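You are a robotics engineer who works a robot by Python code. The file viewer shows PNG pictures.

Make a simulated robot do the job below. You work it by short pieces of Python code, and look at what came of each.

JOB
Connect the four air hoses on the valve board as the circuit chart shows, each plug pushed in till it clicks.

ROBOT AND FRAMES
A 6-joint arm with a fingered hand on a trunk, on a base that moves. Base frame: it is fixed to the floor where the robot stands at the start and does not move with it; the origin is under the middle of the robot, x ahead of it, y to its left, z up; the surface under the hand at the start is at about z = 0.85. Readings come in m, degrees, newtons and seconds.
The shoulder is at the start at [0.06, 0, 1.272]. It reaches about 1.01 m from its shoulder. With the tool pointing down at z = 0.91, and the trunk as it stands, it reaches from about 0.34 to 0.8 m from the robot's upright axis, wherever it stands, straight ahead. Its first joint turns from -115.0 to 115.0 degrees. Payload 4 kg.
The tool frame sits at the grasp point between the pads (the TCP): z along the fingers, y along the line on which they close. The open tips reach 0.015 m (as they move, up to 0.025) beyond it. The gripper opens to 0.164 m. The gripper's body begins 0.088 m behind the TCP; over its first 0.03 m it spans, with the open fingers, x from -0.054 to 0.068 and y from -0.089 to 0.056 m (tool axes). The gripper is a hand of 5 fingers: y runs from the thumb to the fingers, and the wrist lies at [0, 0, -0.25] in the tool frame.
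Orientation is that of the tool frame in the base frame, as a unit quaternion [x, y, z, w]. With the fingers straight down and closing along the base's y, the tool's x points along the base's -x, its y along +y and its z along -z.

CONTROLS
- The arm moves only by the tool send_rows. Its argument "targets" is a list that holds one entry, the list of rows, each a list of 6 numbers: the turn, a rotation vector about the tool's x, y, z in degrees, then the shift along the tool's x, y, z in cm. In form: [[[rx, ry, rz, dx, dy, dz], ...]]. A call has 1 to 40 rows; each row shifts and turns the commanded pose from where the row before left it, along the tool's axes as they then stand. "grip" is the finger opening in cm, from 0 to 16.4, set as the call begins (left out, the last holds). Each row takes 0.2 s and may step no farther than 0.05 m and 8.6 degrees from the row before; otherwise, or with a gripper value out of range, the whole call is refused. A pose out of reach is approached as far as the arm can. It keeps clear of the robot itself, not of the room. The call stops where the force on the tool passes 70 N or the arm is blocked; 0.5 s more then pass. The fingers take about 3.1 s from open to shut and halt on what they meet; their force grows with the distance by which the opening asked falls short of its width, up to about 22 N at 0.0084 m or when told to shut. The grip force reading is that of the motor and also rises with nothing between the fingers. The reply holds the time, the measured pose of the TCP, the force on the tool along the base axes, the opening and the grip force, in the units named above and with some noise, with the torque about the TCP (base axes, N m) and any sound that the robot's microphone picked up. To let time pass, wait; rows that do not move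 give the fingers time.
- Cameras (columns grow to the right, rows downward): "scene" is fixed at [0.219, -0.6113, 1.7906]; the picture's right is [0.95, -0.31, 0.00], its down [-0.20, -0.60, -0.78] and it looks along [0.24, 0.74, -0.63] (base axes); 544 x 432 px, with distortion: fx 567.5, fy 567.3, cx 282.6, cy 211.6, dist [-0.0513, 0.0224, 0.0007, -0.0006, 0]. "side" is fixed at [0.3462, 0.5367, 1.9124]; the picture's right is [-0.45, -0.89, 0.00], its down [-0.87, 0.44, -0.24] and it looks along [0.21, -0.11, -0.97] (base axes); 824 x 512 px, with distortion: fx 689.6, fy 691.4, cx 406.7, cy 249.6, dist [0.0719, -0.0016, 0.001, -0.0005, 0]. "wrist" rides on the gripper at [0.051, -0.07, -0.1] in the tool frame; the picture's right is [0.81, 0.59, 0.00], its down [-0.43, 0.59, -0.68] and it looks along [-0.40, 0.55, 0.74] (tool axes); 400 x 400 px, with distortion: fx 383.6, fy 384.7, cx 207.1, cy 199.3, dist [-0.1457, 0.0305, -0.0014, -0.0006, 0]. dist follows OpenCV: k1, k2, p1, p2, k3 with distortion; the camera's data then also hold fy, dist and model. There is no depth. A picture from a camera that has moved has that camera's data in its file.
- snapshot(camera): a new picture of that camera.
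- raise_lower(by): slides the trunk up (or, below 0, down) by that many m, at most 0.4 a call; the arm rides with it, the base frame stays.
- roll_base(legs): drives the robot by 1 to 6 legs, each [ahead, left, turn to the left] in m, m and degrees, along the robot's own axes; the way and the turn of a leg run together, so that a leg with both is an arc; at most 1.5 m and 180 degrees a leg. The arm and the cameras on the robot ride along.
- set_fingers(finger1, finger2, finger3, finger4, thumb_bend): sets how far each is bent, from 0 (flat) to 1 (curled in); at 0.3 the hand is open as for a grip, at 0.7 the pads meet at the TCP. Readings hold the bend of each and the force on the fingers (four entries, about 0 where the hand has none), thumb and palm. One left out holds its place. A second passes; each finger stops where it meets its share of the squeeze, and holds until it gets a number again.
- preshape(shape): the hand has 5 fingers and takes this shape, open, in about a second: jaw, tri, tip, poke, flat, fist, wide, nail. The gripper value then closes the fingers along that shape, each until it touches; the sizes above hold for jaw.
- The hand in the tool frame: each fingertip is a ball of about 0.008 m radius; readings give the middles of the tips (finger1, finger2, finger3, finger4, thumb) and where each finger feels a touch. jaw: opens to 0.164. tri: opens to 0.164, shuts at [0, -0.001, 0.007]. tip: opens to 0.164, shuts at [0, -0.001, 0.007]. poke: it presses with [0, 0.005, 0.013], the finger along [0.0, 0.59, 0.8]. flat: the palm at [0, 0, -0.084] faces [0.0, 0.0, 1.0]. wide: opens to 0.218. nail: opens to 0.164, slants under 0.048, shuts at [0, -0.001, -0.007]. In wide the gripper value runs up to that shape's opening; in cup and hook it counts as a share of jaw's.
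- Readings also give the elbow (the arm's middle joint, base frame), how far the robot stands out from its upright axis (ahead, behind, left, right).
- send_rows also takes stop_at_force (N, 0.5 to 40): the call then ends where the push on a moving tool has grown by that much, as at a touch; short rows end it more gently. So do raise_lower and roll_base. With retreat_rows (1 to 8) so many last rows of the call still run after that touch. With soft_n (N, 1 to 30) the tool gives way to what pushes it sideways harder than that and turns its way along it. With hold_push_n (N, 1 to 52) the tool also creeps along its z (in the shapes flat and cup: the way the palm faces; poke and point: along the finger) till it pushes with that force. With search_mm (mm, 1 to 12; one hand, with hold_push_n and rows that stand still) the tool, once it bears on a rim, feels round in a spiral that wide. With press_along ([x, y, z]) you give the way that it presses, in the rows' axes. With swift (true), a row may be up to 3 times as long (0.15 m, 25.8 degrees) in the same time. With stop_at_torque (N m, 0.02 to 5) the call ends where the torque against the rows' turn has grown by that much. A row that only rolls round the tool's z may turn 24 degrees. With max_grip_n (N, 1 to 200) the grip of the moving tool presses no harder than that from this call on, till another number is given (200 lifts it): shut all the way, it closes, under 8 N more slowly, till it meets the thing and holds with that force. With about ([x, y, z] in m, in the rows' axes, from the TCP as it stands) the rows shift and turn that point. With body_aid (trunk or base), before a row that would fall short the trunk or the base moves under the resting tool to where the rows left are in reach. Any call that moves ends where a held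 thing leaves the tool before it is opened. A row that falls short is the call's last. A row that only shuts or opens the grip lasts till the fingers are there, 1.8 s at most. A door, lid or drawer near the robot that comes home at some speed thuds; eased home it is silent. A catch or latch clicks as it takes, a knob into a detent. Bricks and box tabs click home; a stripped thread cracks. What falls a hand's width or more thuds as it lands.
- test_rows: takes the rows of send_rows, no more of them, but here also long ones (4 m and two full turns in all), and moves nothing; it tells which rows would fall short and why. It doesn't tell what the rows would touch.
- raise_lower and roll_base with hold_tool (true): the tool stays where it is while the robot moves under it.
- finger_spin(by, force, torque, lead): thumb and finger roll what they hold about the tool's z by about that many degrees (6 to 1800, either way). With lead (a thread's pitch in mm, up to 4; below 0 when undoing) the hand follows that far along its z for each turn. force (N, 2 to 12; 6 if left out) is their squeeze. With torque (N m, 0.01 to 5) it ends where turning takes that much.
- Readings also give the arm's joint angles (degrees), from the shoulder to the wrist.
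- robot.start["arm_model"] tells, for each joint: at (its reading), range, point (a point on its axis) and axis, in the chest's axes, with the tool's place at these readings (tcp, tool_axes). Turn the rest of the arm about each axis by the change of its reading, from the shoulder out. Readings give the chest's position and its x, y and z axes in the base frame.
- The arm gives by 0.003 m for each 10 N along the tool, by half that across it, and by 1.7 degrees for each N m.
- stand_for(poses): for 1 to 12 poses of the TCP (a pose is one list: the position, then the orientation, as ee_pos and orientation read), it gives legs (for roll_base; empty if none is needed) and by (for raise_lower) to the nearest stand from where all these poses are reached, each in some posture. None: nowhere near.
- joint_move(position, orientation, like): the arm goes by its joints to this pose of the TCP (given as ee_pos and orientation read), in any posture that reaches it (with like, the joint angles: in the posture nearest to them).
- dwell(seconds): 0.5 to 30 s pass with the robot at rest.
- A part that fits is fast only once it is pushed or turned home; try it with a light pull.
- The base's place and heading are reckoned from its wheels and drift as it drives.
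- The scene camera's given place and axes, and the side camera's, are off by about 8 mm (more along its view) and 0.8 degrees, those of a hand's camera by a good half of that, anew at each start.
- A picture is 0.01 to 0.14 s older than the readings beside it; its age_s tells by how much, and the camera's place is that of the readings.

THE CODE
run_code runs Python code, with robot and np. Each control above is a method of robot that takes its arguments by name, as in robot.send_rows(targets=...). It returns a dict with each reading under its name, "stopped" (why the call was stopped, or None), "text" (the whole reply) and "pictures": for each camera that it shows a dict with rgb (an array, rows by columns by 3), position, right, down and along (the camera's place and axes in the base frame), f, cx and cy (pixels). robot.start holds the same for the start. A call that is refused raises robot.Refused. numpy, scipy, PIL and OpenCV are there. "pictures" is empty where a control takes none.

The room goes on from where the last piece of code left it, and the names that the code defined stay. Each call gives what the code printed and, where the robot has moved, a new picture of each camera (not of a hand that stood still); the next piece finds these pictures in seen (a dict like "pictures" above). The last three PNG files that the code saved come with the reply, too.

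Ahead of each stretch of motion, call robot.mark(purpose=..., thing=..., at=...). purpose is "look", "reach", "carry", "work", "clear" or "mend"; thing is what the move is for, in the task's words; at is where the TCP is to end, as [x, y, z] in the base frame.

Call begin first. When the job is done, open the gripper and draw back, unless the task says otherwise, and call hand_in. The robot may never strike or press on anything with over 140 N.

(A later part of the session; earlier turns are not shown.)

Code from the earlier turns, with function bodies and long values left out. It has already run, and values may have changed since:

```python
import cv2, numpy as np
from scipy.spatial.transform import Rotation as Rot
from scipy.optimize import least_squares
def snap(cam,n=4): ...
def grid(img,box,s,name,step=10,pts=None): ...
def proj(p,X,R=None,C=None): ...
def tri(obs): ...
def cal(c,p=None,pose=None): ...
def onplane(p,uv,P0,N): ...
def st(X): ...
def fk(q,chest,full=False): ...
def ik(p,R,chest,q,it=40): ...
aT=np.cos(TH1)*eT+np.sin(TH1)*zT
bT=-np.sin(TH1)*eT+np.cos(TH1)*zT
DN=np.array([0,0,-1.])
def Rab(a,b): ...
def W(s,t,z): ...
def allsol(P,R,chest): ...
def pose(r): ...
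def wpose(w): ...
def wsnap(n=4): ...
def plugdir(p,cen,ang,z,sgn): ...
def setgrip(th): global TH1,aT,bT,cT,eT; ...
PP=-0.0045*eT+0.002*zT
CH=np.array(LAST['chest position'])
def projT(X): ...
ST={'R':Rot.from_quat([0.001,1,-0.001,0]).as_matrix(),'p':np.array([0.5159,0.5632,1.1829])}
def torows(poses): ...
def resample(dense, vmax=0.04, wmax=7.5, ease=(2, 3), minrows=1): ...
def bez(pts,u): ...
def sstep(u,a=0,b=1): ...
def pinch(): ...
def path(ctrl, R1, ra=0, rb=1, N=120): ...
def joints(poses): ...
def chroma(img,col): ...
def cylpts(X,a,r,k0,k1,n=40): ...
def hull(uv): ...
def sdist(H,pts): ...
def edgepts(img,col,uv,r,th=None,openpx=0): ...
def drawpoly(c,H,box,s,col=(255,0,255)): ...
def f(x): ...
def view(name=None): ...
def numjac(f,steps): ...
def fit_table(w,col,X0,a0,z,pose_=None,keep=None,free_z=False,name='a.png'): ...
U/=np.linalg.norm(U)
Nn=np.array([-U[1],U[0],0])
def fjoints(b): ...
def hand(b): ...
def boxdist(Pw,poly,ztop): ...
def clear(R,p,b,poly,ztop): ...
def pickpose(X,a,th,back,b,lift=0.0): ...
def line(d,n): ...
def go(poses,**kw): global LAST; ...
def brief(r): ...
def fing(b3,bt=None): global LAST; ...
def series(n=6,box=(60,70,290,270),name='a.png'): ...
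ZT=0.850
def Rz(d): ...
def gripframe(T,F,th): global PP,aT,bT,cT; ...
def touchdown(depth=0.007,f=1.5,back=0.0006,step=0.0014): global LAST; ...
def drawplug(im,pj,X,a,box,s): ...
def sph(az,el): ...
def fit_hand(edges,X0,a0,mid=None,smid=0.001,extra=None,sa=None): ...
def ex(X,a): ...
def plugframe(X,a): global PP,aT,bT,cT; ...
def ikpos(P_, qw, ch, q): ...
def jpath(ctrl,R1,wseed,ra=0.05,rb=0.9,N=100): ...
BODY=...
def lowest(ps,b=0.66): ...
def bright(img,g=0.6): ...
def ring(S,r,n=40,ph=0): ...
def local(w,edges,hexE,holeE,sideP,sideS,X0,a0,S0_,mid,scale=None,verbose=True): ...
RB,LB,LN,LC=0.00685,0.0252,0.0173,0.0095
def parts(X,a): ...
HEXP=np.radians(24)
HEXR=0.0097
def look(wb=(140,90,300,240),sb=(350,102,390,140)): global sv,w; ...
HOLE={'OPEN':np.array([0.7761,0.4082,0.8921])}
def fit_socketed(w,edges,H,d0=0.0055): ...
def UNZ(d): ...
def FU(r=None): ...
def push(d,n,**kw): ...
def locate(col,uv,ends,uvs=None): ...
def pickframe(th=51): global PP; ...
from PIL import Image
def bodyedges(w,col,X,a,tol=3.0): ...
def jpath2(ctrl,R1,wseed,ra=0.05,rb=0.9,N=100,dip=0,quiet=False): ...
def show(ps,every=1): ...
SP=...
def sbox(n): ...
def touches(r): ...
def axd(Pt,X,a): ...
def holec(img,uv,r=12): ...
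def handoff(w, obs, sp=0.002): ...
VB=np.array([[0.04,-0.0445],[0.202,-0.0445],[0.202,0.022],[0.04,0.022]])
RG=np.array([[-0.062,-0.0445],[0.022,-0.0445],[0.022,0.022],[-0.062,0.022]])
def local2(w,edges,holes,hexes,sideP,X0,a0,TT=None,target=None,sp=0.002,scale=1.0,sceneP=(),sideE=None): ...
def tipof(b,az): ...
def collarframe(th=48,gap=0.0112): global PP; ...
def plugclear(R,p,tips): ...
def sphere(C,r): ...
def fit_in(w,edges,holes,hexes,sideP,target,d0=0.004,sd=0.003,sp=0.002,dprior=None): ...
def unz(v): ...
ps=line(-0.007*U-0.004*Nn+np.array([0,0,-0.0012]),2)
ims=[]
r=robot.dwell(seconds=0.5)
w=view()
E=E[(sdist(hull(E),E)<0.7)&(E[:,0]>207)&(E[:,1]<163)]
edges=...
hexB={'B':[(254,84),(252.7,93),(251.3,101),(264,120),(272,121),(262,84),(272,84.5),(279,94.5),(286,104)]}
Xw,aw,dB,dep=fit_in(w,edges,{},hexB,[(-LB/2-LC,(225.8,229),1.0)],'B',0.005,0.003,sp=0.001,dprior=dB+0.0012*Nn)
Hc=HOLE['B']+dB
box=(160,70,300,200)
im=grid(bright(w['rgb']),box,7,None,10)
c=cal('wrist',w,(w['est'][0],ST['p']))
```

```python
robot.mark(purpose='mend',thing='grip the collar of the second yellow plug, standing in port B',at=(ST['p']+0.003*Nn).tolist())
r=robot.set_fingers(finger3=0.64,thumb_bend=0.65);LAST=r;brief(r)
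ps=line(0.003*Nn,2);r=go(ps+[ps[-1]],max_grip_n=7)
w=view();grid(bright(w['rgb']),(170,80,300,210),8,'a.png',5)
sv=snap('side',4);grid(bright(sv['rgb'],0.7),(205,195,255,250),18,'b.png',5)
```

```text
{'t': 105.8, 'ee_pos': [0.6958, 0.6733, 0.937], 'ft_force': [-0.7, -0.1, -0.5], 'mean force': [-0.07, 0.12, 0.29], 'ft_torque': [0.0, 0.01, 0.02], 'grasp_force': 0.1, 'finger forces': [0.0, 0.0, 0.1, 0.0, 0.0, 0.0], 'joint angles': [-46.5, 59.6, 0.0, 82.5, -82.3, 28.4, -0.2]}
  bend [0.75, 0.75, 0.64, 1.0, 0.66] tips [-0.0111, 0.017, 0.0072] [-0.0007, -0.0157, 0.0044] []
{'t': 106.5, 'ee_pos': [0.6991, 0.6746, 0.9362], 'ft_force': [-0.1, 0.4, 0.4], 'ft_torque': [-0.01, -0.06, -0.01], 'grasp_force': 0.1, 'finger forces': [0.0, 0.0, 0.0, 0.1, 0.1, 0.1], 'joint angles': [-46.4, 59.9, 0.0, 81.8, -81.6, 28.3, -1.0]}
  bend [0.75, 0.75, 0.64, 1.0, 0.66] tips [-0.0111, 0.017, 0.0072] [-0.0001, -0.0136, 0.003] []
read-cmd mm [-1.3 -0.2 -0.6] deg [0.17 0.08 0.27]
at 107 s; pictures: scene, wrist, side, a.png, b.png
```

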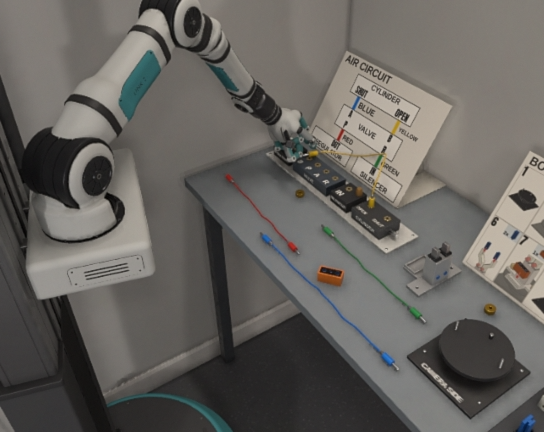

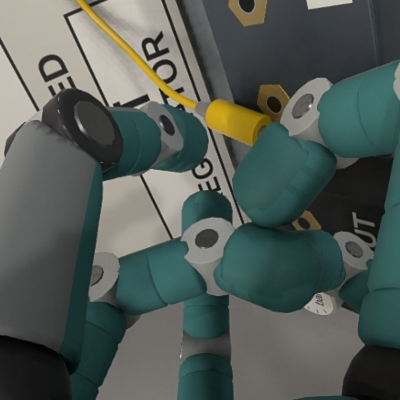

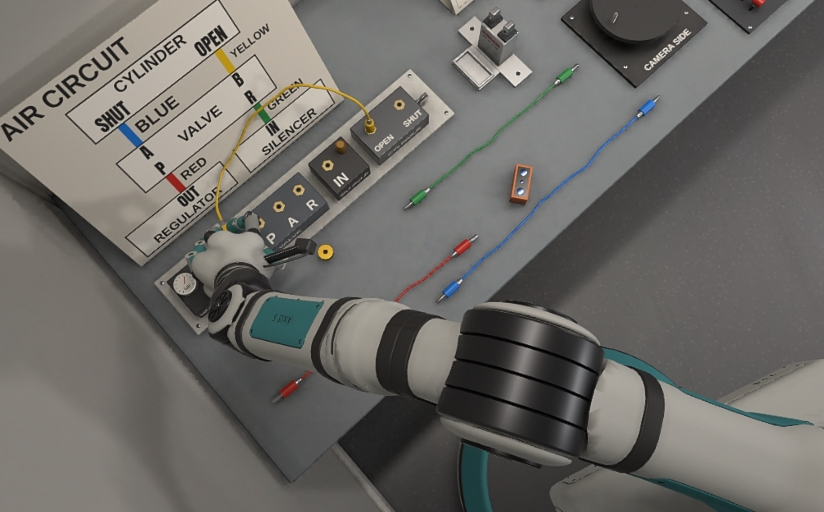

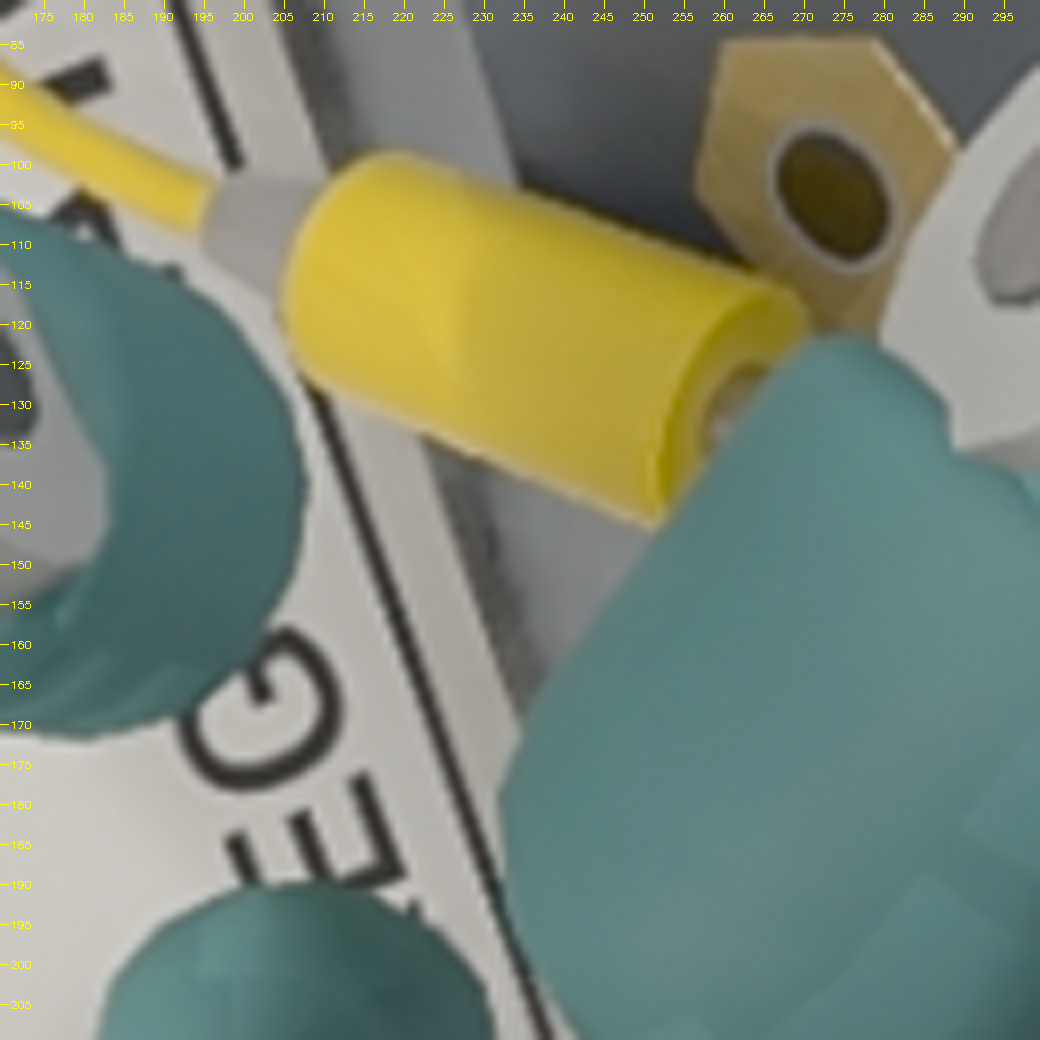

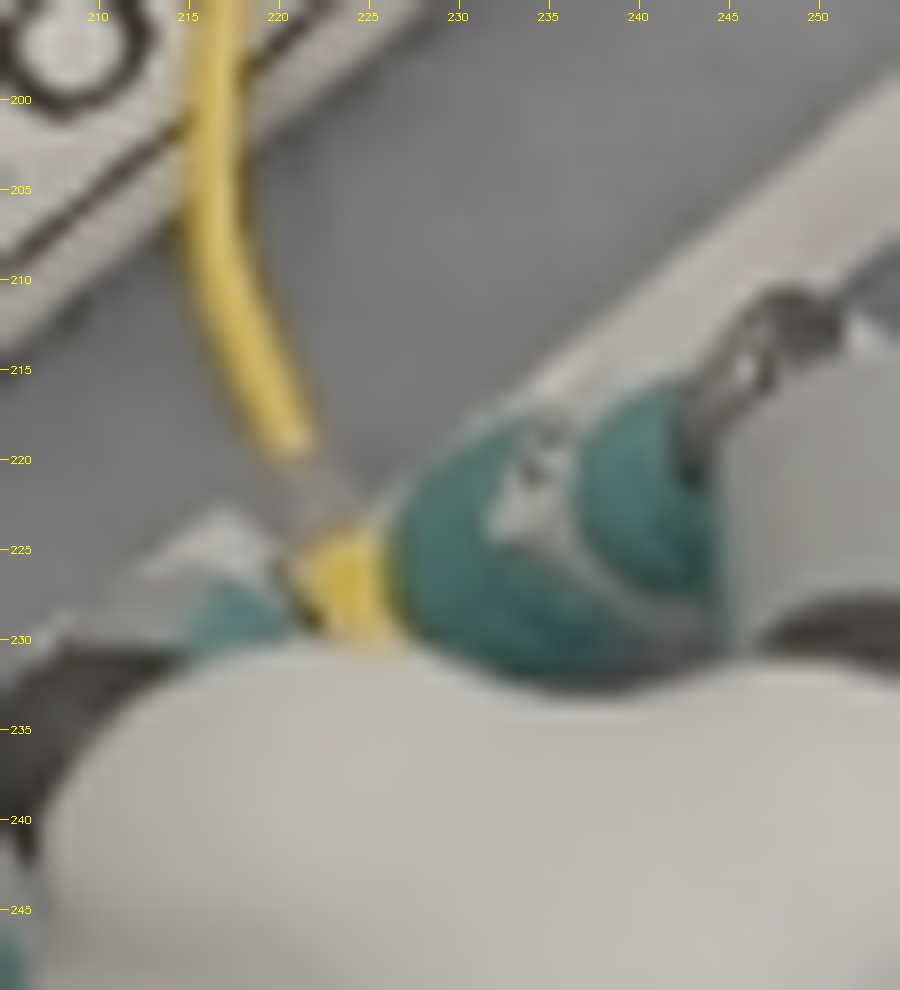

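```python
w=view();Rt,pt=w['est'][0],ST['p'];c=cal('wrist',w,(Rt,pt))
hb=holec(w['rgb'],(273,104));hp=holec(w['rgb'],(248,8),8) if False else None
dB=handoff(w,{'B':hb[0]},sp=0.001) 
dB=-0.0023*U+0.0036*Nn+np.array([0,0,-0.0004]);print(hb,proj(c,HOLE['B']+dB))
E=edgepts(w['rgb'],'yellow',(235,120),45);E=E[(sdist(hull(E[E[:,0]>204]),E)<0.7)&(E[:,0]>205)&~((E[:,0]>251)&(E[:,1]>120))]
edges={'body':E[::2],'collar':np.array([(196.5,101.3),(203,101.3),(209,102),(194.5,109),(199,112.5),(204,115.5)])}
sdc=cal('side');off=np.array(SP['B'])-proj(sdc,HOLE['B'])[0]
def f(x):
    X=x[:3];a=sph(x[3],x[4]);P_=parts(X,a)
    r=[sdist(hull(proj(c,P_[n])),E_)/0.6 for n,E_ in edges.items()]
    r.append((proj(sdc,X-dB-a*(LB/2+LC))[0]+off-[221,220.3])/0.6);r.append((proj(sdc,X-dB-a*(LB/2))[0]+off-[223.3,225])/0.8)
    return np.concatenate(r)
a0=-Nn+0.3*U;s=least_squares(f,np.r_[HOLE['B']+0.02*Nn+[0,0,0.008],np.arctan2(a0[1],a0[0]),0],x_scale=[1e-3]*3+[.02]*2,loss='soft_l1',jac=numjac(f,[1e-4]*3+[3e-3]*2))
Xl,al=s.x[:3],sph(s.x[3],s.x[4]);print(Xl,unz(Xl-HOLE['B']-dB),np.round([al@U,al@Nn,al[2]],3),np.abs(s.fun).mean())
print('tip',unz(Xl+al*(LB/2+LN)-HOLE['B']-dB),'rear',unz(Xl-al*(LB/2)-HOLE['B']-dB))
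box=(170,70,310,200);im=grid(bright(w['rgb']),box,7,None,10);drawplug(im,lambda Q:proj(c,Q),Xl,al,box,7);Image.fromarray(im).save('a.png')
av=snap('scene',6);box=(270,100,400,210);im=grid(bright(av['rgb'],0.7),box,9,None,10);drawplug(im,lambda Q:proj(cal('scene'),Q-dB),Xl,al,box,9);Image.fromarray(im).save('b.png')
```

```text
board shift U,N,z mm [-0.98  2.13  2.39] sd [0.5 0.5 0.7] res [ 0.1  -0.06]
(array([273.6524, 104.104 ]), 12.3, 17.5) [[275.7445 103.9603]]
[0.6988 0.6586 0.9162] [ 8.6 -6.8 24.6] [ 0.182 -0.983 -0.03 ] 5.463306846913258
tip [ 14.  -36.2  23.7] rear [ 6.3  5.6 25. ]
at 107 s; pictures: a.png, b.png
```

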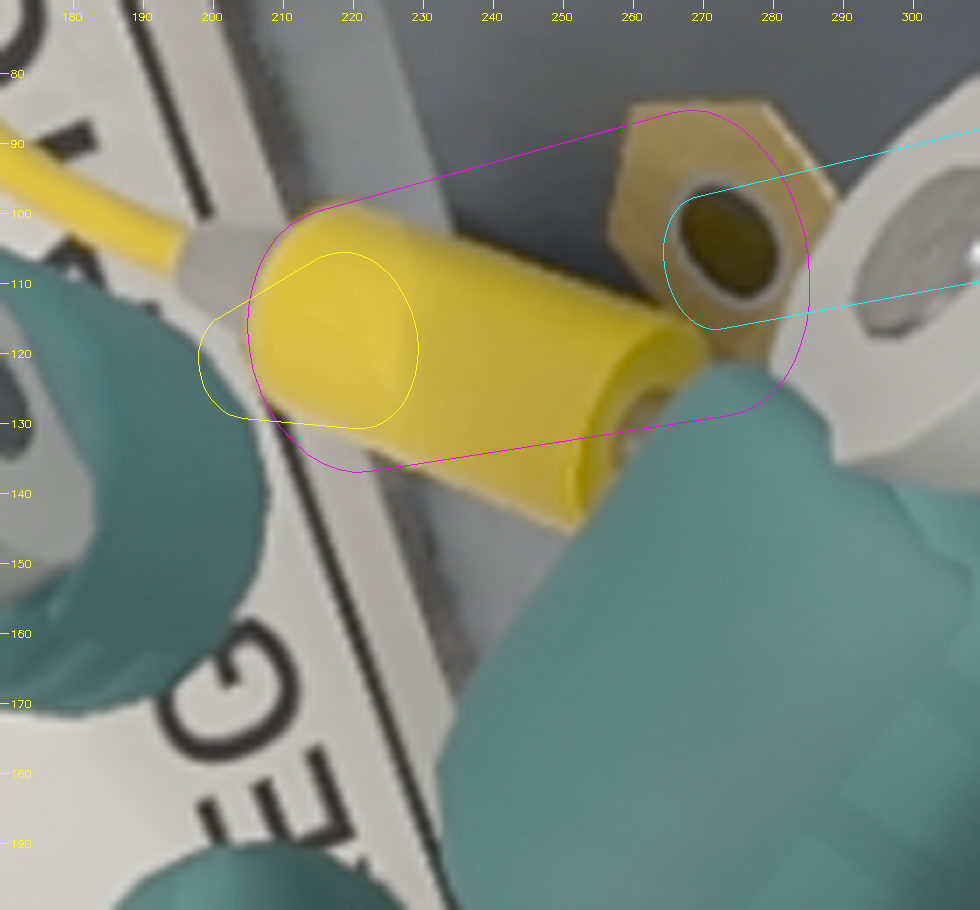

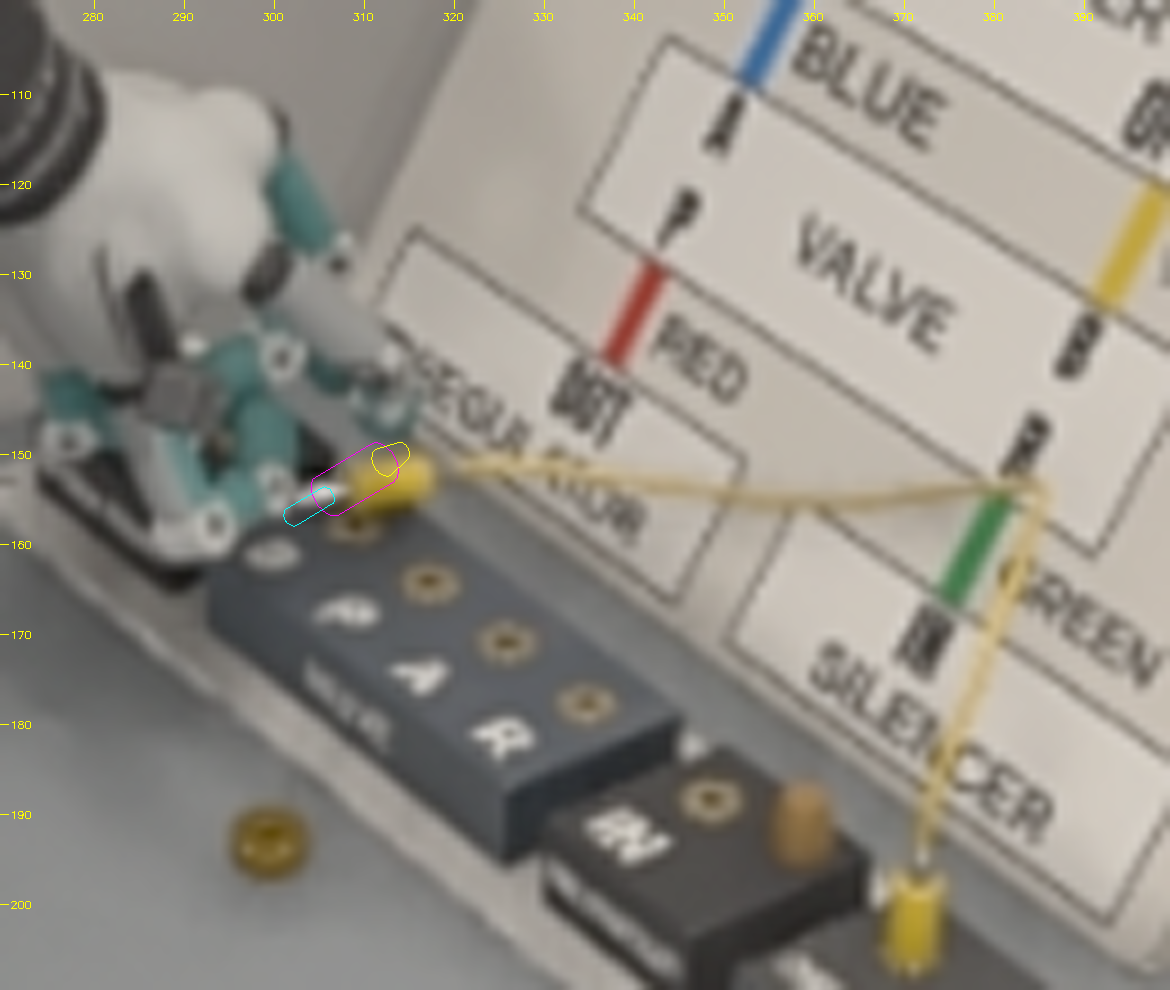

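```python
scc=cal('scene');offc=np.array([309.0,157.8])-proj(scc,HOLE['B'])[0]
def f(x):
    X=x[:3];a=sph(x[3],x[4]);P_=parts(X,a)
    r=[sdist(hull(proj(c,P_[n])),E_)/0.6 for n,E_ in edges.items()]
    r.append((proj(sdc,X-dB-a*(LB/2+LC))[0]+off-[221,220.3])/0.6);r.append((proj(sdc,X-dB-a*(LB/2))[0]+off-[223.3,225])/0.8)
    r.append((proj(scc,X-dB)[0]+offc-[313.3,153])/0.6)
    r.append((proj(c,X+a*LB/2)[0]-[263,131])/1.5)
    return np.concatenate(r)
a0=-Nn+0.2*U;s=least_squares(f,np.r_[HOLE['B']+dB+0.018*Nn+[0,0,0.006],np.arctan2(a0[1],a0[0]),0.1],x_scale=[1e-3]*3+[.02]*2,loss='soft_l1',jac=numjac(f,[1e-4]*3+[3e-3]*2))
Xl,al=s.x[:3],sph(s.x[3],s.x[4]);print(Xl,unz(Xl-HOLE['B']-dB),np.round([al@U,al@Nn,al[2]],3),np.abs(s.fun).mean(),s.fun[-8:].round(1))
print('tip',unz(Xl+al*(LB/2+LN)-HOLE['B']-dB),'rear',unz(Xl-al*(LB/2)-HOLE['B']-dB))
box=(170,70,310,200);im=grid(bright(w['rgb']),box,7,None,10);drawplug(im,lambda Q:proj(c,Q),Xl,al,box,7);Image.fromarray(im).save('a.png')
box=(285,130,345,180);im=grid(bright(av['rgb'],0.7),box,16,None,10);drawplug(im,lambda Q:proj(scc,Q-dB)+offc,Xl,al,box,16);Image.fromarray(im).save('b.png')
```

```text
[0.6985 0.6582 0.9168] [ 8.8 -7.3 25.2] [ 0.187 -0.982 -0.008] 5.574396342504747 [ 15.4  10.9  14.8   7.   -7.2  -0.7   4.8 -15.8]
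tip [ 14.4 -36.6  24.9] rear [ 6.5  5.1 25.3]
at 107 s; pictures: a.png, b.png
```

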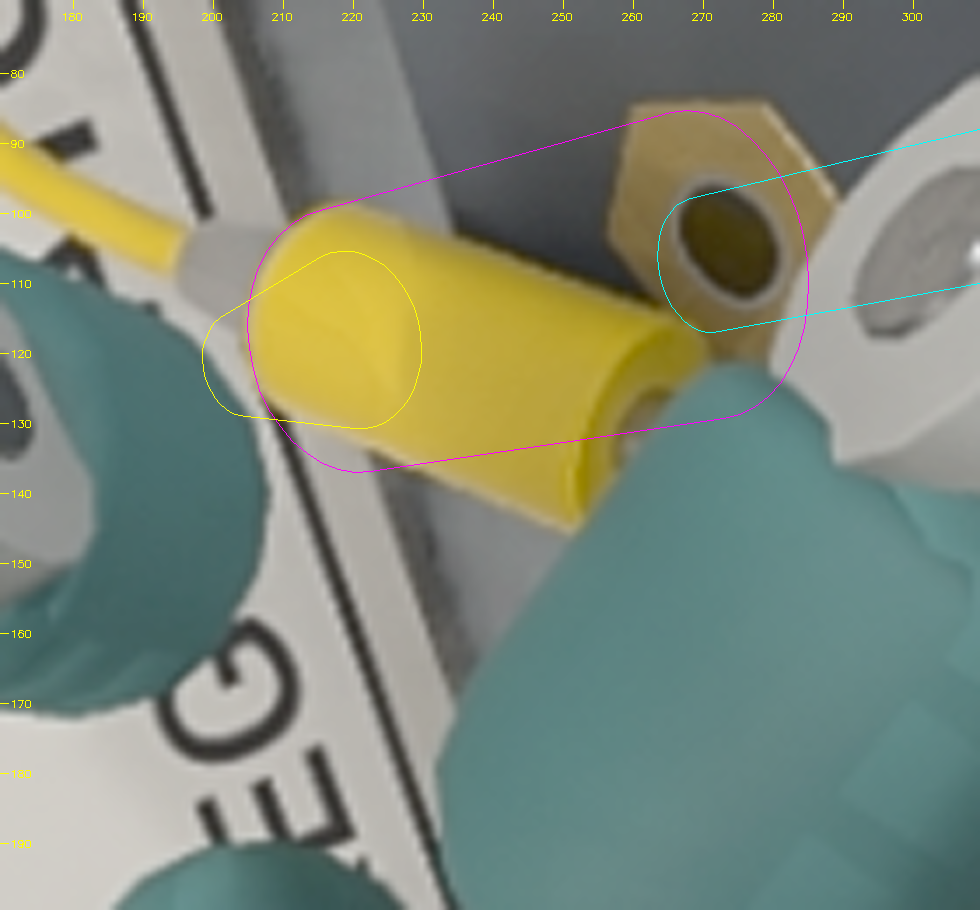

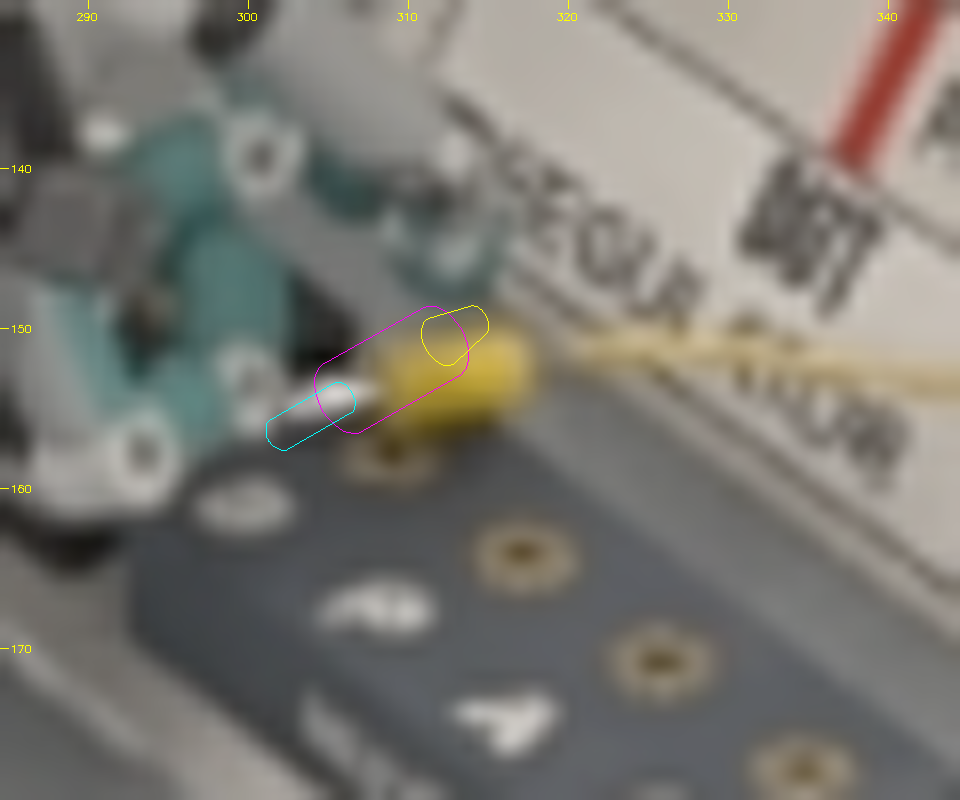

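```python
edges={'body':np.array([(205,117),(206.5,109.5),(211,102),(218,98.5),(226,100.3),(240,105.5),(255,111),(264,114),(269,117),(270.5,120.5),(251.5,145),(240,141),(225,134.5),(210,128),(206,123.5)]),'collar':np.array([(196.5,101.3),(203,101.3),(209,102),(194.5,109),(199,112.5),(204,115.5)])}
s=least_squares(f,np.r_[HOLE['B']+dB+0.018*Nn+[0,0,0.006],np.arctan2(-Nn[1],-Nn[0]),0.1],x_scale=[1e-3]*3+[.02]*2,loss='soft_l1',jac=numjac(f,[1e-4]*3+[3e-3]*2))
Xl,al=s.x[:3],sph(s.x[3],s.x[4]);print(Xl,unz(Xl-HOLE['B']-dB),np.round([al@U,al@Nn,al[2]],3),np.abs(s.fun).mean(),s.fun[-8:].round(1))
print('tip',unz(Xl+al*(LB/2+LN)-HOLE['B']-dB),'rear',unz(Xl-al*(LB/2)-HOLE['B']-dB))
box=(170,70,310,200);im=grid(bright(w['rgb']),box,7,None,10);drawplug(im,lambda Q:proj(c,Q),Xl,al,box,7);Image.fromarray(im).save('a.png')
box=(285,130,345,180);im=grid(bright(av['rgb'],0.7),box,16,None,10);drawplug(im,lambda Q:proj(scc,Q-dB)+offc,Xl,al,box,16);Image.fromarray(im).save('b.png')
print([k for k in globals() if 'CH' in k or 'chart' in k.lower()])
```

```text
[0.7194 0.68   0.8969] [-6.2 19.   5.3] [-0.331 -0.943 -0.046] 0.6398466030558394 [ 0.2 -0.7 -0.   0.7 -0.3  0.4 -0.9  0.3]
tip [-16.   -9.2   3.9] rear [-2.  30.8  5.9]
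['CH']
at 107 s; pictures: a.png, b.png
```

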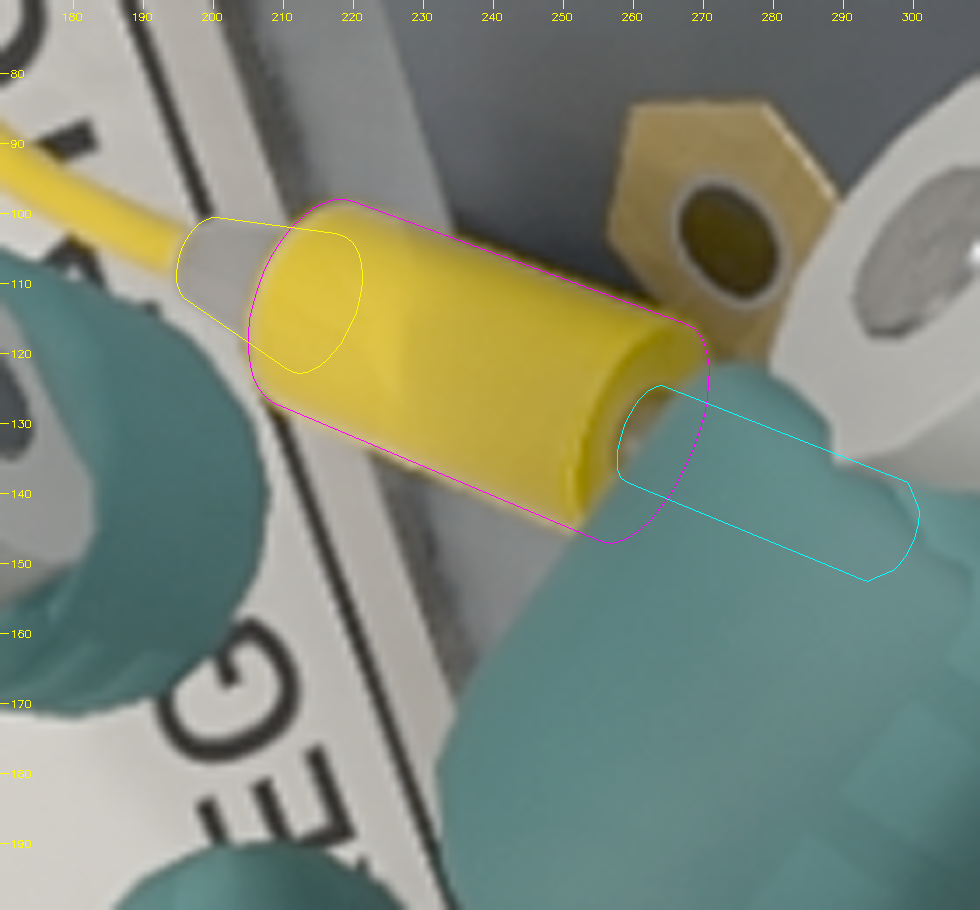

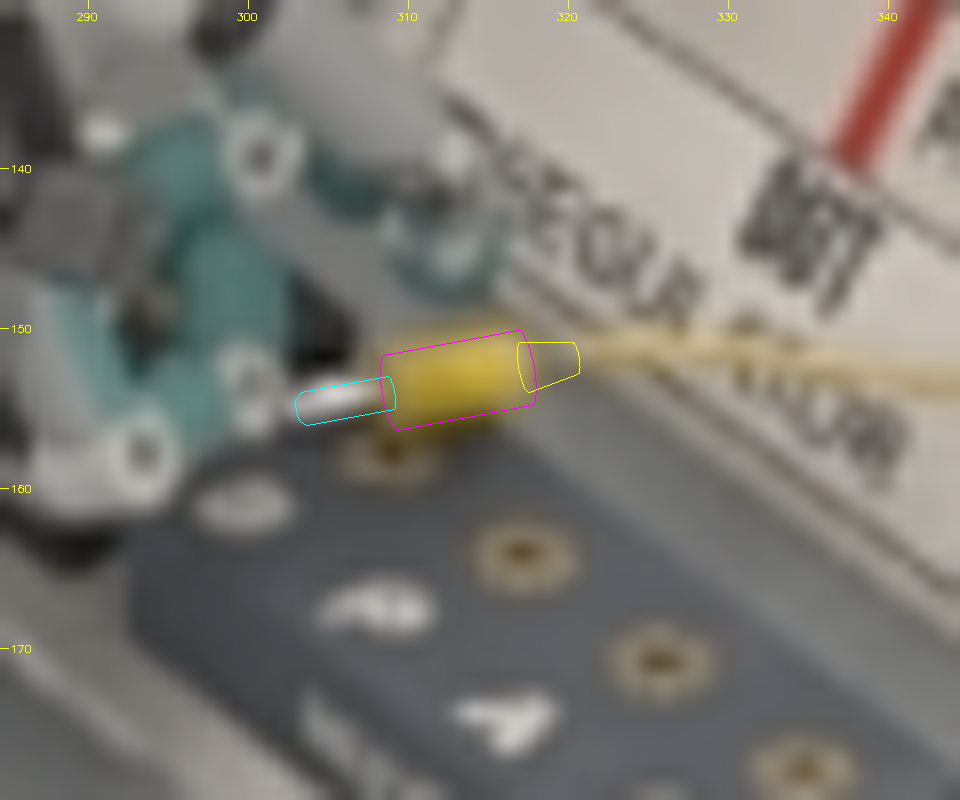

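```python
print(CH if np.size(CH)<20 else np.shape(CH)); print(BODY.round(3) if len(BODY)<60 else (BODY.shape,BODY.min(0),BODY.max(0)))
sv=snap('side',6);av=snap('scene',6)
grid(sv['rgb'],(0,0,360,290),3,'a.png',20);grid(av['rgb'],(300,40,470,220),6,'b.png',10)
```

```text
[0.0508 0.2288 1.2719]
[[ 0.05   0.    -0.095]
 [ 0.042  0.027 -0.095]
 [ 0.021  0.045 -0.095]
 [-0.007  0.049 -0.095]
 [-0.033  0.038 -0.095]
 [-0.048  0.014 -0.095]
 [-0.048 -0.014 -0.095]
 [-0.033 -0.038 -0.095]
 [-0.007 -0.049 -0.095]
 [ 0.021 -0.046 -0.095]
 [ 0.042 -0.027 -0.095]
 [ 0.05  -0.    -0.095]
 [ 0.039 -0.082 -0.112]
 [ 0.039 -0.082 -0.088]
 [ 0.039 -0.058 -0.112]
 [ 0.039 -0.058 -0.088]
 [ 0.063 -0.082 -0.112]
 [ 0.063 -0.082 -0.088]
 [ 0.063 -0.058 -0.112]
 [ 0.063 -0.058 -0.088]]
at 107 s; pictures: a.png, b.png
```

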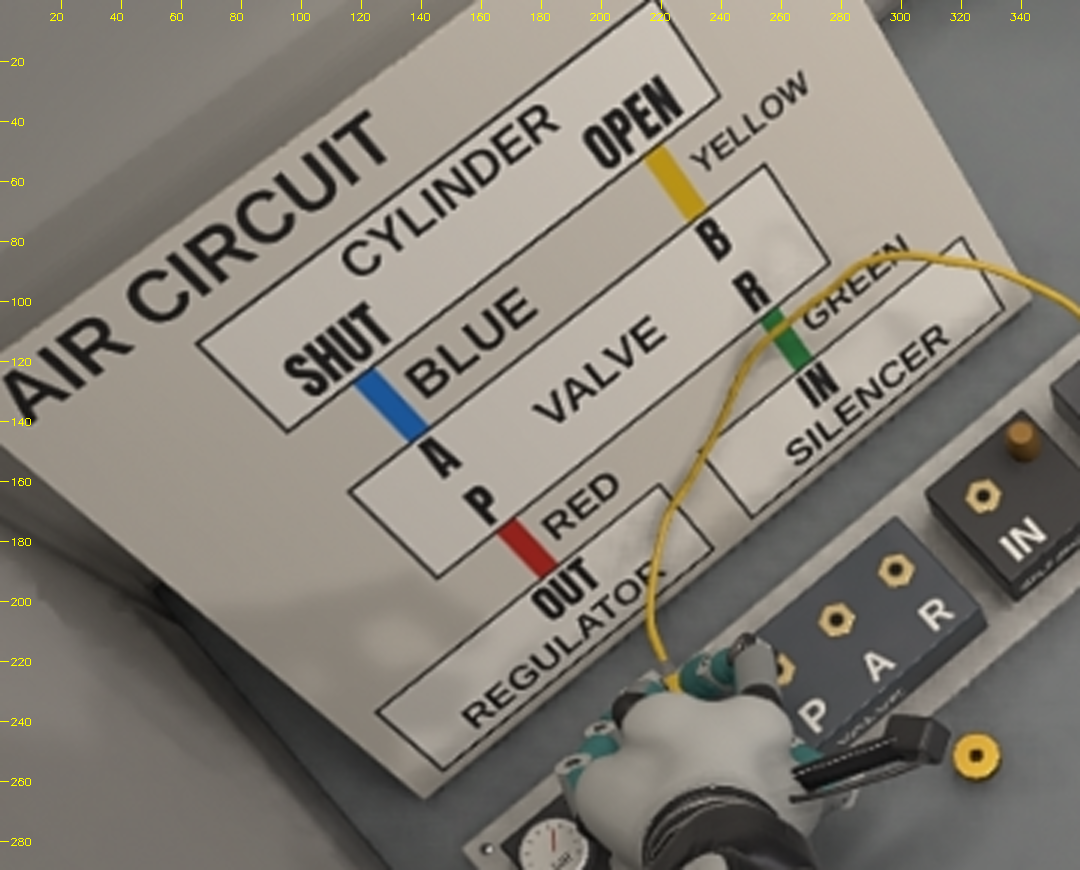

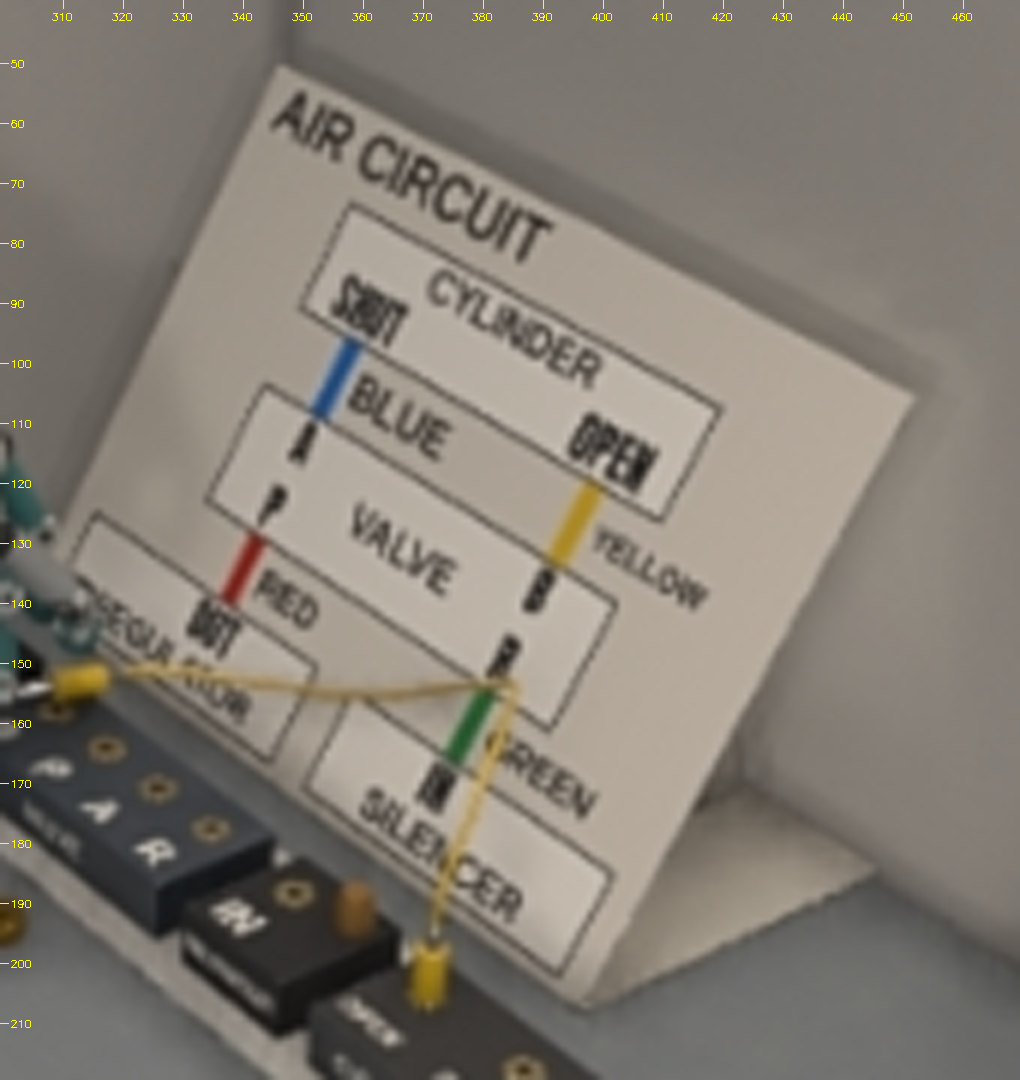

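```python
sdc,scc=cal('side'),cal('scene')
prs=[((65,114),(358,73)),((95.5,143.5),(349.5,91)),((239.5,32),(410,126.5)),((254.5,54.5),(402.3,140)),((276,87.5),(391,161.5)),((116,163.5),(343.7,103.5)),((145.5,192),(333.8,122.5)),((125,237),(315.5,125)),((237.5,182.5),(344.5,166.5)),((321,78.5),(401.5,185.5)),((334,102.5),(392.5,202))]
Q=np.array([tri([(sdc,np.array(a,float)),(scc,np.array(b,float))])[0] for a,b in prs]);tz=np.c_[st(Q),Q[:,2]];print(tz.round(3))
k=np.polyfit(tz[:,2]-ZT,tz[:,1],1);print(k,np.degrees(np.arctan(k[0])))
CHK=k
def chartd(Pw): 
    t=st(Pw)[:,1];return (CHK[1]+CHK[0]*(Pw[:,2]-ZT)-t)/np.hypot(1,CHK[0])
def ringz(r,z): return np.array([[r*np.cos(a),r*np.sin(a),z] for a in np.linspace(0,2*np.pi,24)])
WR=np.concatenate([ringz(0.058,-0.095),ringz(0.055,-0.115),ringz(0.04,-0.14),ringz(0.04,-0.18),ringz(0.05,-0.22),ringz(0.055,-0.26),BODY[12:]])
TS=np.array([0,-0.0146,0.0052]);FS=np.array([-0.0092,0.0135,0.0048])
ch=np.array(LAST['chest position'])
for th in (25,30,35,40,45):
    gripframe(TS,FS,th);R1=Rab(al,DN);p=Xl-0.003*al+[0,0,0.002]-R1@PP
    q,e=ik(p,R1,ch,[-40,55,80,-20,65,-30])
    print(th,'fingers',{n:round((chartd(p+Q_@R1.T).min()-0.010)*1e3) for n,Q_ in hand(0.66).items()},'body',(chartd(p+WR@R1.T).min()*1e3).round(),q.round(),round(e,4))
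    R2=Rab(DN,Nn);PP=PP+0.003*aT+0.002*bT;p=HOLE['B']+[0,0,-0.006+LN+LB/2]-R2@PP;print('    ins',clear(R2,p,0.69,VB,0.8905),ik(p,R2,ch,[-44,59,94,-135,33,42])[0].round())
```

```text
[[ 0.009  0.209  1.078]
 [ 0.008  0.182  1.029]
 [ 0.258  0.183  1.029]
 [ 0.257  0.162  0.995]
 [ 0.257  0.13   0.938]
 [ 0.009  0.162  0.994]
 [ 0.009  0.129  0.941]
 [-0.059  0.112  0.905]
 [ 0.12   0.086  0.861]
 [ 0.325  0.11   0.907]
 [ 0.324  0.086  0.862]]
[0.5724 0.079 ] 29.78535874646767
25 fingers {'f1': 97, 'f2': 88, 'f3': 43, 'f4': 38, 'th': 66} body 33.0 [-33.  98.   3.  11.  98. -73.] 0.09
    ins {'f1': -3.6, 'f2': -1.5, 'f3': 21.4, 'f4': 23.4, 'th': 21.5} [ -46.   65.   93. -141.   47.   57.]
30 fingers {'f1': 94, 'f2': 85, 'f3': 39, 'f4': 30, 'th': 66} body 24.0 [-32.  98.   3.  13. 102. -74.] 0.108
    ins {'f1': 0.8, 'f2': 1.6, 'f3': 21.8, 'f4': 27.8, 'th': 22.0} [ -45.   63.   93. -138.   41.   53.]
35 fingers {'f1': 91, 'f2': 82, 'f3': 36, 'f4': 22, 'th': 63} body 15.0 [-31.  98.   3.  15. 105. -74.] 0.1258
    ins {'f1': 5.2, 'f2': 5.6, 'f3': 22.3, 'f4': 32.1, 'th': 22.5} [ -45.   61.   93. -134.   34.   49.]
40 fingers {'f1': 88, 'f2': 79, 'f3': 31, 'f4': 14, 'th': 55} body -7.0 [-30.  99.   3.  17. 109. -75.] 0.1431
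    ins {'f1': 9.6, 'f2': 9.7, 'f3': 22.7, 'f4': 36.2, 'th': 22.9} [ -44.   60.   91. -127.   28.   41.]
45 fingers {'f1': 84, 'f2': 75, 'f3': 24, 'f4': 7, 'th': 47} body -28.0 [-30.  99.   4.  18. 113. -75.] 0.1598
    ins {'f1': 14.0, 'f2': 13.9, 'f3': 23.1, 'f4': 40.3, 'th': 23.3} [ -43.   59.   90. -116.   22.   30.]
at 107 s; pictures: none, as the robot has not moved
```

```python
ah=al.copy();ah[2]=0;ah/=np.linalg.norm(ah)
TS=np.array([0,-0.0148,0.0046]);FS=np.array([-0.0112,0.0168,0.0062])
for th in (-25,-20,-15,-10,-5,0):
    gripframe(TS,FS,th);R1=Rab(ah,DN);p=Xl-0.003*ah+[0,0,0.003]-R1@PP
    q,e=ik(p,R1,ch,[-42,60,80,-40,35,-40]);p2=p+[0,0,0.03];q2,e2=ik(p2,R1,ch,q)
    print(th,q.round(),round(e,4),q2.round(),round(e2,4),'turn',np.degrees(Rot.from_matrix(R1@ST['R'].T).magnitude()).round(),clear(R1,p,0.65,VB,0.8905),clear(R1,p,0.65,RG,0.8905)['f3'])
```

```text
-25 [-42.  68.  64. -30.  31. -42.] 0.0 [-42.  64.  66. -29.  33. -43.] 0.0 turn 21.0 {'f1': 9.7, 'f2': 22.7, 'f3': 5.0, 'f4': 33.0, 'th': 2.3} 14.5
-20 [-40.  69.  60. -20.  36. -52.] 0.0 [-40.  66.  62. -19.  38. -53.] 0.0 turn 26.0 {'f1': 14.1, 'f2': 25.7, 'f3': 5.2, 'f4': 35.0, 'th': 2.3} 14.8
-15 [-39.  71.  54. -12.  42. -60.] 0.0001 [-39.  68.  56. -12.  44. -60.] 0.0 turn 30.0 {'f1': 18.4, 'f2': 28.8, 'f3': 5.3, 'f4': 36.7, 'th': 2.2} 15.1
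-10 [-38.  74.  47.  -6.  49. -65.] 0.0 [-38.  71.  50.  -6.  50. -65.] 0.0 turn 35.0 {'f1': 22.5, 'f2': 31.9, 'f3': 5.4, 'f4': 38.2, 'th': 2.2} 15.3
-5 [-37.  79.  38.  -1.  57. -69.] 0.0 [-37.  75.  41.  -1.  58. -69.] 0.0 turn 40.0 {'f1': 26.5, 'f2': 34.9, 'f3': 5.6, 'f4': 39.4, 'th': 2.1} 15.5
0 [-36.  87.  23.   2.  69. -71.] 0.0 [-36.  82.  28.   2.  69. -71.] 0.0 turn 45.0 {'f1': 30.3, 'f2': 37.9, 'f3': 5.7, 'f4': 40.3, 'th': 2.0} 15.6
at 107 s; pictures: none, as the robot has not moved
```

```python
gripframe(TS,FS,-12);R1=Rab(ah,DN);tg=Xl-0.003*ah;tg[2]=0.8995
hov=tg+[0,0,0.018]
ps=resample(path([pinch()+[0,0,0.003]+0.008*Nn,hov+[0,0,0.01],hov],R1,0,0.85),vmax=0.012,wmax=6,ease=(1,2));show(ps)
robot.mark(purpose='mend',thing='pick up the second yellow plug from the valve block',at=(tg-R1@PP).tolist())
r=go(ps+[ps[-1]])
w=view();sv=snap('side',4)
c=cal('wrist',w,(w['est'][0],ST['p']));box=(100,60,300,240);im=grid(bright(w['rgb']),box,5,None,10);drawplug(im,lambda Q:proj(c,Q),Xl,al,box,5);Image.fromarray(im).save('a.png')
```

```text
0 [0.051 0.012] 0.936 a [-0.12 -0.87 -0.47] z [ 0.16  0.63 -0.76] 0.072 [-46.  61.  79. -73.  28.  -9.]
1 [0.052 0.015] 0.936 a [-0.16 -0.9  -0.39] z [ 0.15  0.56 -0.82] 0.077 [-45.  61.  76. -57.  28. -23.]
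2 [0.052 0.018] 0.934 a [-0.21 -0.93 -0.31] z [ 0.13  0.49 -0.86] 0.078 [-43.  62.  72. -42.  30. -36.]
3 [0.053 0.02 ] 0.932 a [-0.25 -0.94 -0.23] z [ 0.1   0.41 -0.9 ] 0.076 [-42.  64.  67. -30.  33. -47.]
4 [0.053 0.022] 0.928 a [-0.28 -0.95 -0.14] z [ 0.07  0.34 -0.94] 0.073 [-41.  66.  62. -20.  38. -55.]
5 [0.054 0.024] 0.924 a [-0.31 -0.95 -0.05] z [ 0.04  0.26 -0.97] 0.068 [-39.  69.  56. -12.  43. -61.]
6 [0.054 0.025] 0.921 a [-0.33 -0.94  0.  ] z [ 0.02  0.21 -0.98] 0.065 [-39.  71.  52.  -8.  47. -63.]
7 [0.054 0.025] 0.918 a [-0.33 -0.94  0.  ] z [ 0.02  0.21 -0.98] 0.061 [-39.  71.  52.  -8.  47. -63.]
{'t': 108.5, 'ee_pos': [0.7155, 0.679, 0.9225], 'ft_force': [1.2, 0.5, -0.7], 'ft_torque': [0.02, -0.02, -0.03], 'grasp_force': 0.1, 'finger forces': [0.0, 0.0, 0.0, 0.0, 0.0, 0.1], 'joint angles': [-38.7, 70.2, 0.0, 52.5, -8.2, 46.8, -63.3]}
  bend [0.75, 0.75, 0.64, 1.0, 0.66] tips [-0.0111, 0.017, 0.0072] [-0.0001, -0.0136, 0.003] []
read-cmd mm [-0.8  1.9  0.9] deg [-0.35  0.08  0.02]
at 108 s; pictures: scene, wrist, side, a.png
```

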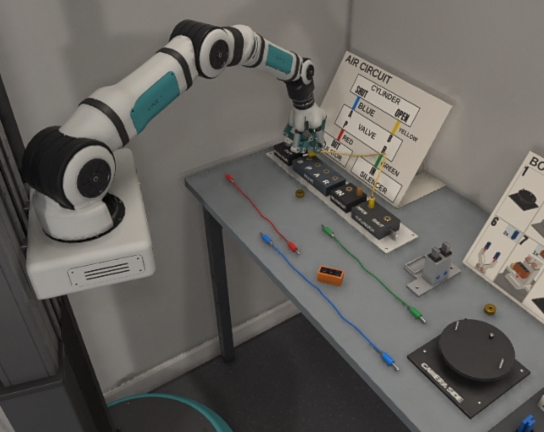

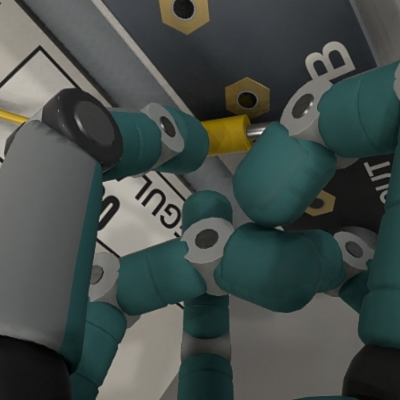

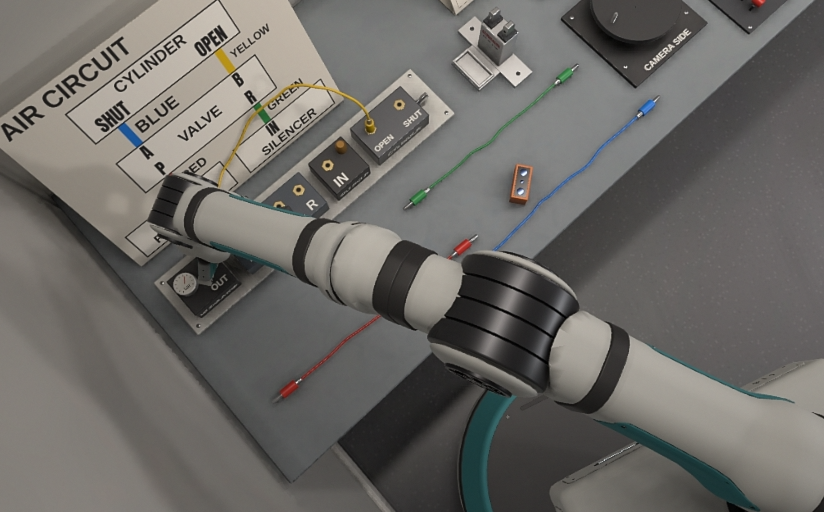

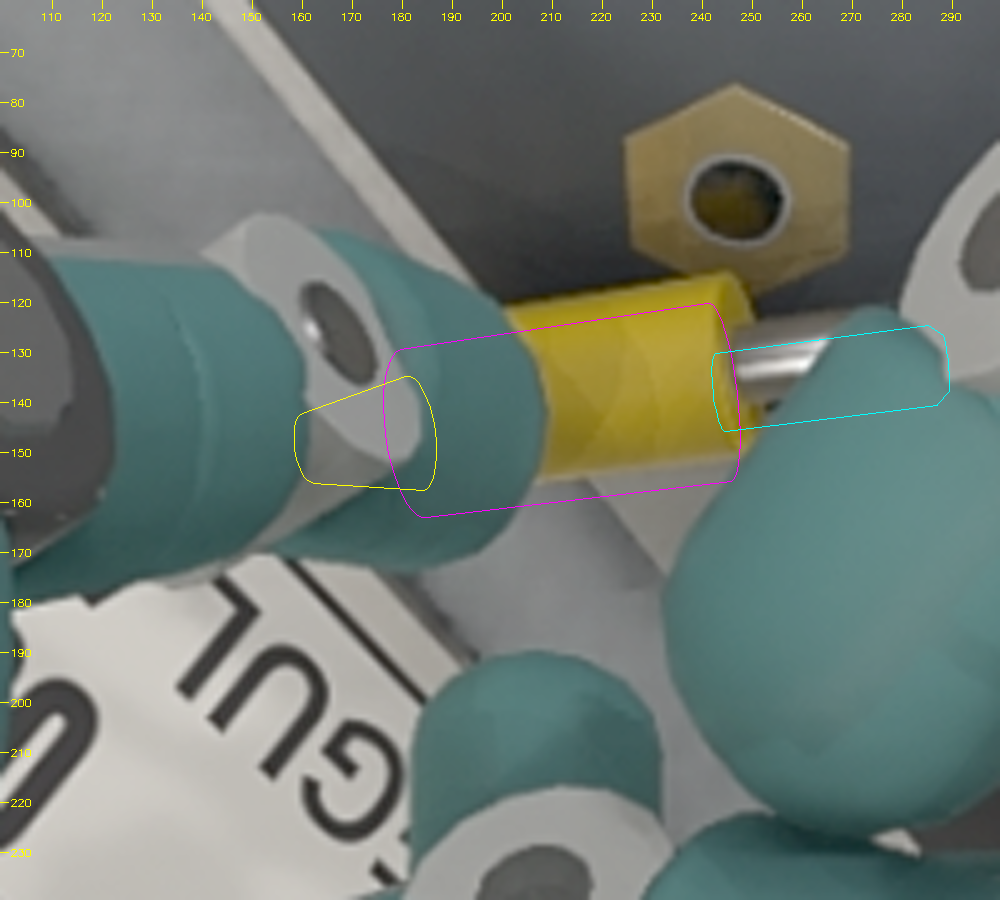

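```python
hb=holec(w['rgb'],(247,100));print(hb)
im=np.pad(w['rgb'],((20,0),(0,0),(0,0)),mode='edge');hp=holec(im,(184,28),14);hp=(hp[0]-[0,20],)+hp[1:];print(hp)
d2=handoff(w,{'B':hb[0],'P':hp[0]})
Xn=Xl-dB+d2
edges={'body':np.array([(202,121),(215,118.7),(230,116.2),(244,113.8),(248,117),(250.5,122),(209,155.3),(220,153.5),(235,151.7),(248,150)]),'nose':np.array([(255,123),(266,121.7),(252,139.3)])}
def f(x):
    X=x[:3];a=sph(x[3],x[4]);P_=parts(X,a)
    return np.concatenate([sdist(hull(proj(c,P_[n])),E_)/0.6 for n,E_ in edges.items()]+[(X-Xn)/0.001,(a-al)/0.04])
s=least_squares(f,np.r_[Xn,np.arctan2(al[1],al[0]),0],x_scale=[1e-3]*3+[.02]*2,loss='soft_l1',jac=numjac(f,[1e-4]*3+[3e-3]*2))
X2,a2=s.x[:3],sph(s.x[3],s.x[4]);print(unz(X2-HOLE['B']-d2),unz(X2-Xl),np.round([a2@U,a2@Nn,a2[2]],3),np.abs(s.fun).mean())
im=grid(bright(w['rgb']),box,5,None,10);drawplug(im,lambda Q:proj(c,Q),X2,a2,box,5)
for t,col in((LAST['fingertips'][2],(255,0,0)),(LAST['fingertips'][4],(0,0,255))): drawpoly(im,hull(projT(sphere(t,0.008))),box,5,col)
Image.fromarray(im).save('a.png')
```

```text
(array([246.9809,  99.7715]), 15.4, 18.2)
(array([183.0437,   5.6667]), 19.8, 26.4)
board shift U,N,z mm [-0.71  2.09 -0.05] sd [0.2 0.2 0.4] res [ 0.85 -0.55 -0.72  0.49]
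[-6.4 17.5  4.5] [ 1.3 -2.9 -0.4] [-0.321 -0.946 -0.041] 0.40156648261885536
at 108 s; pictures: a.png
```

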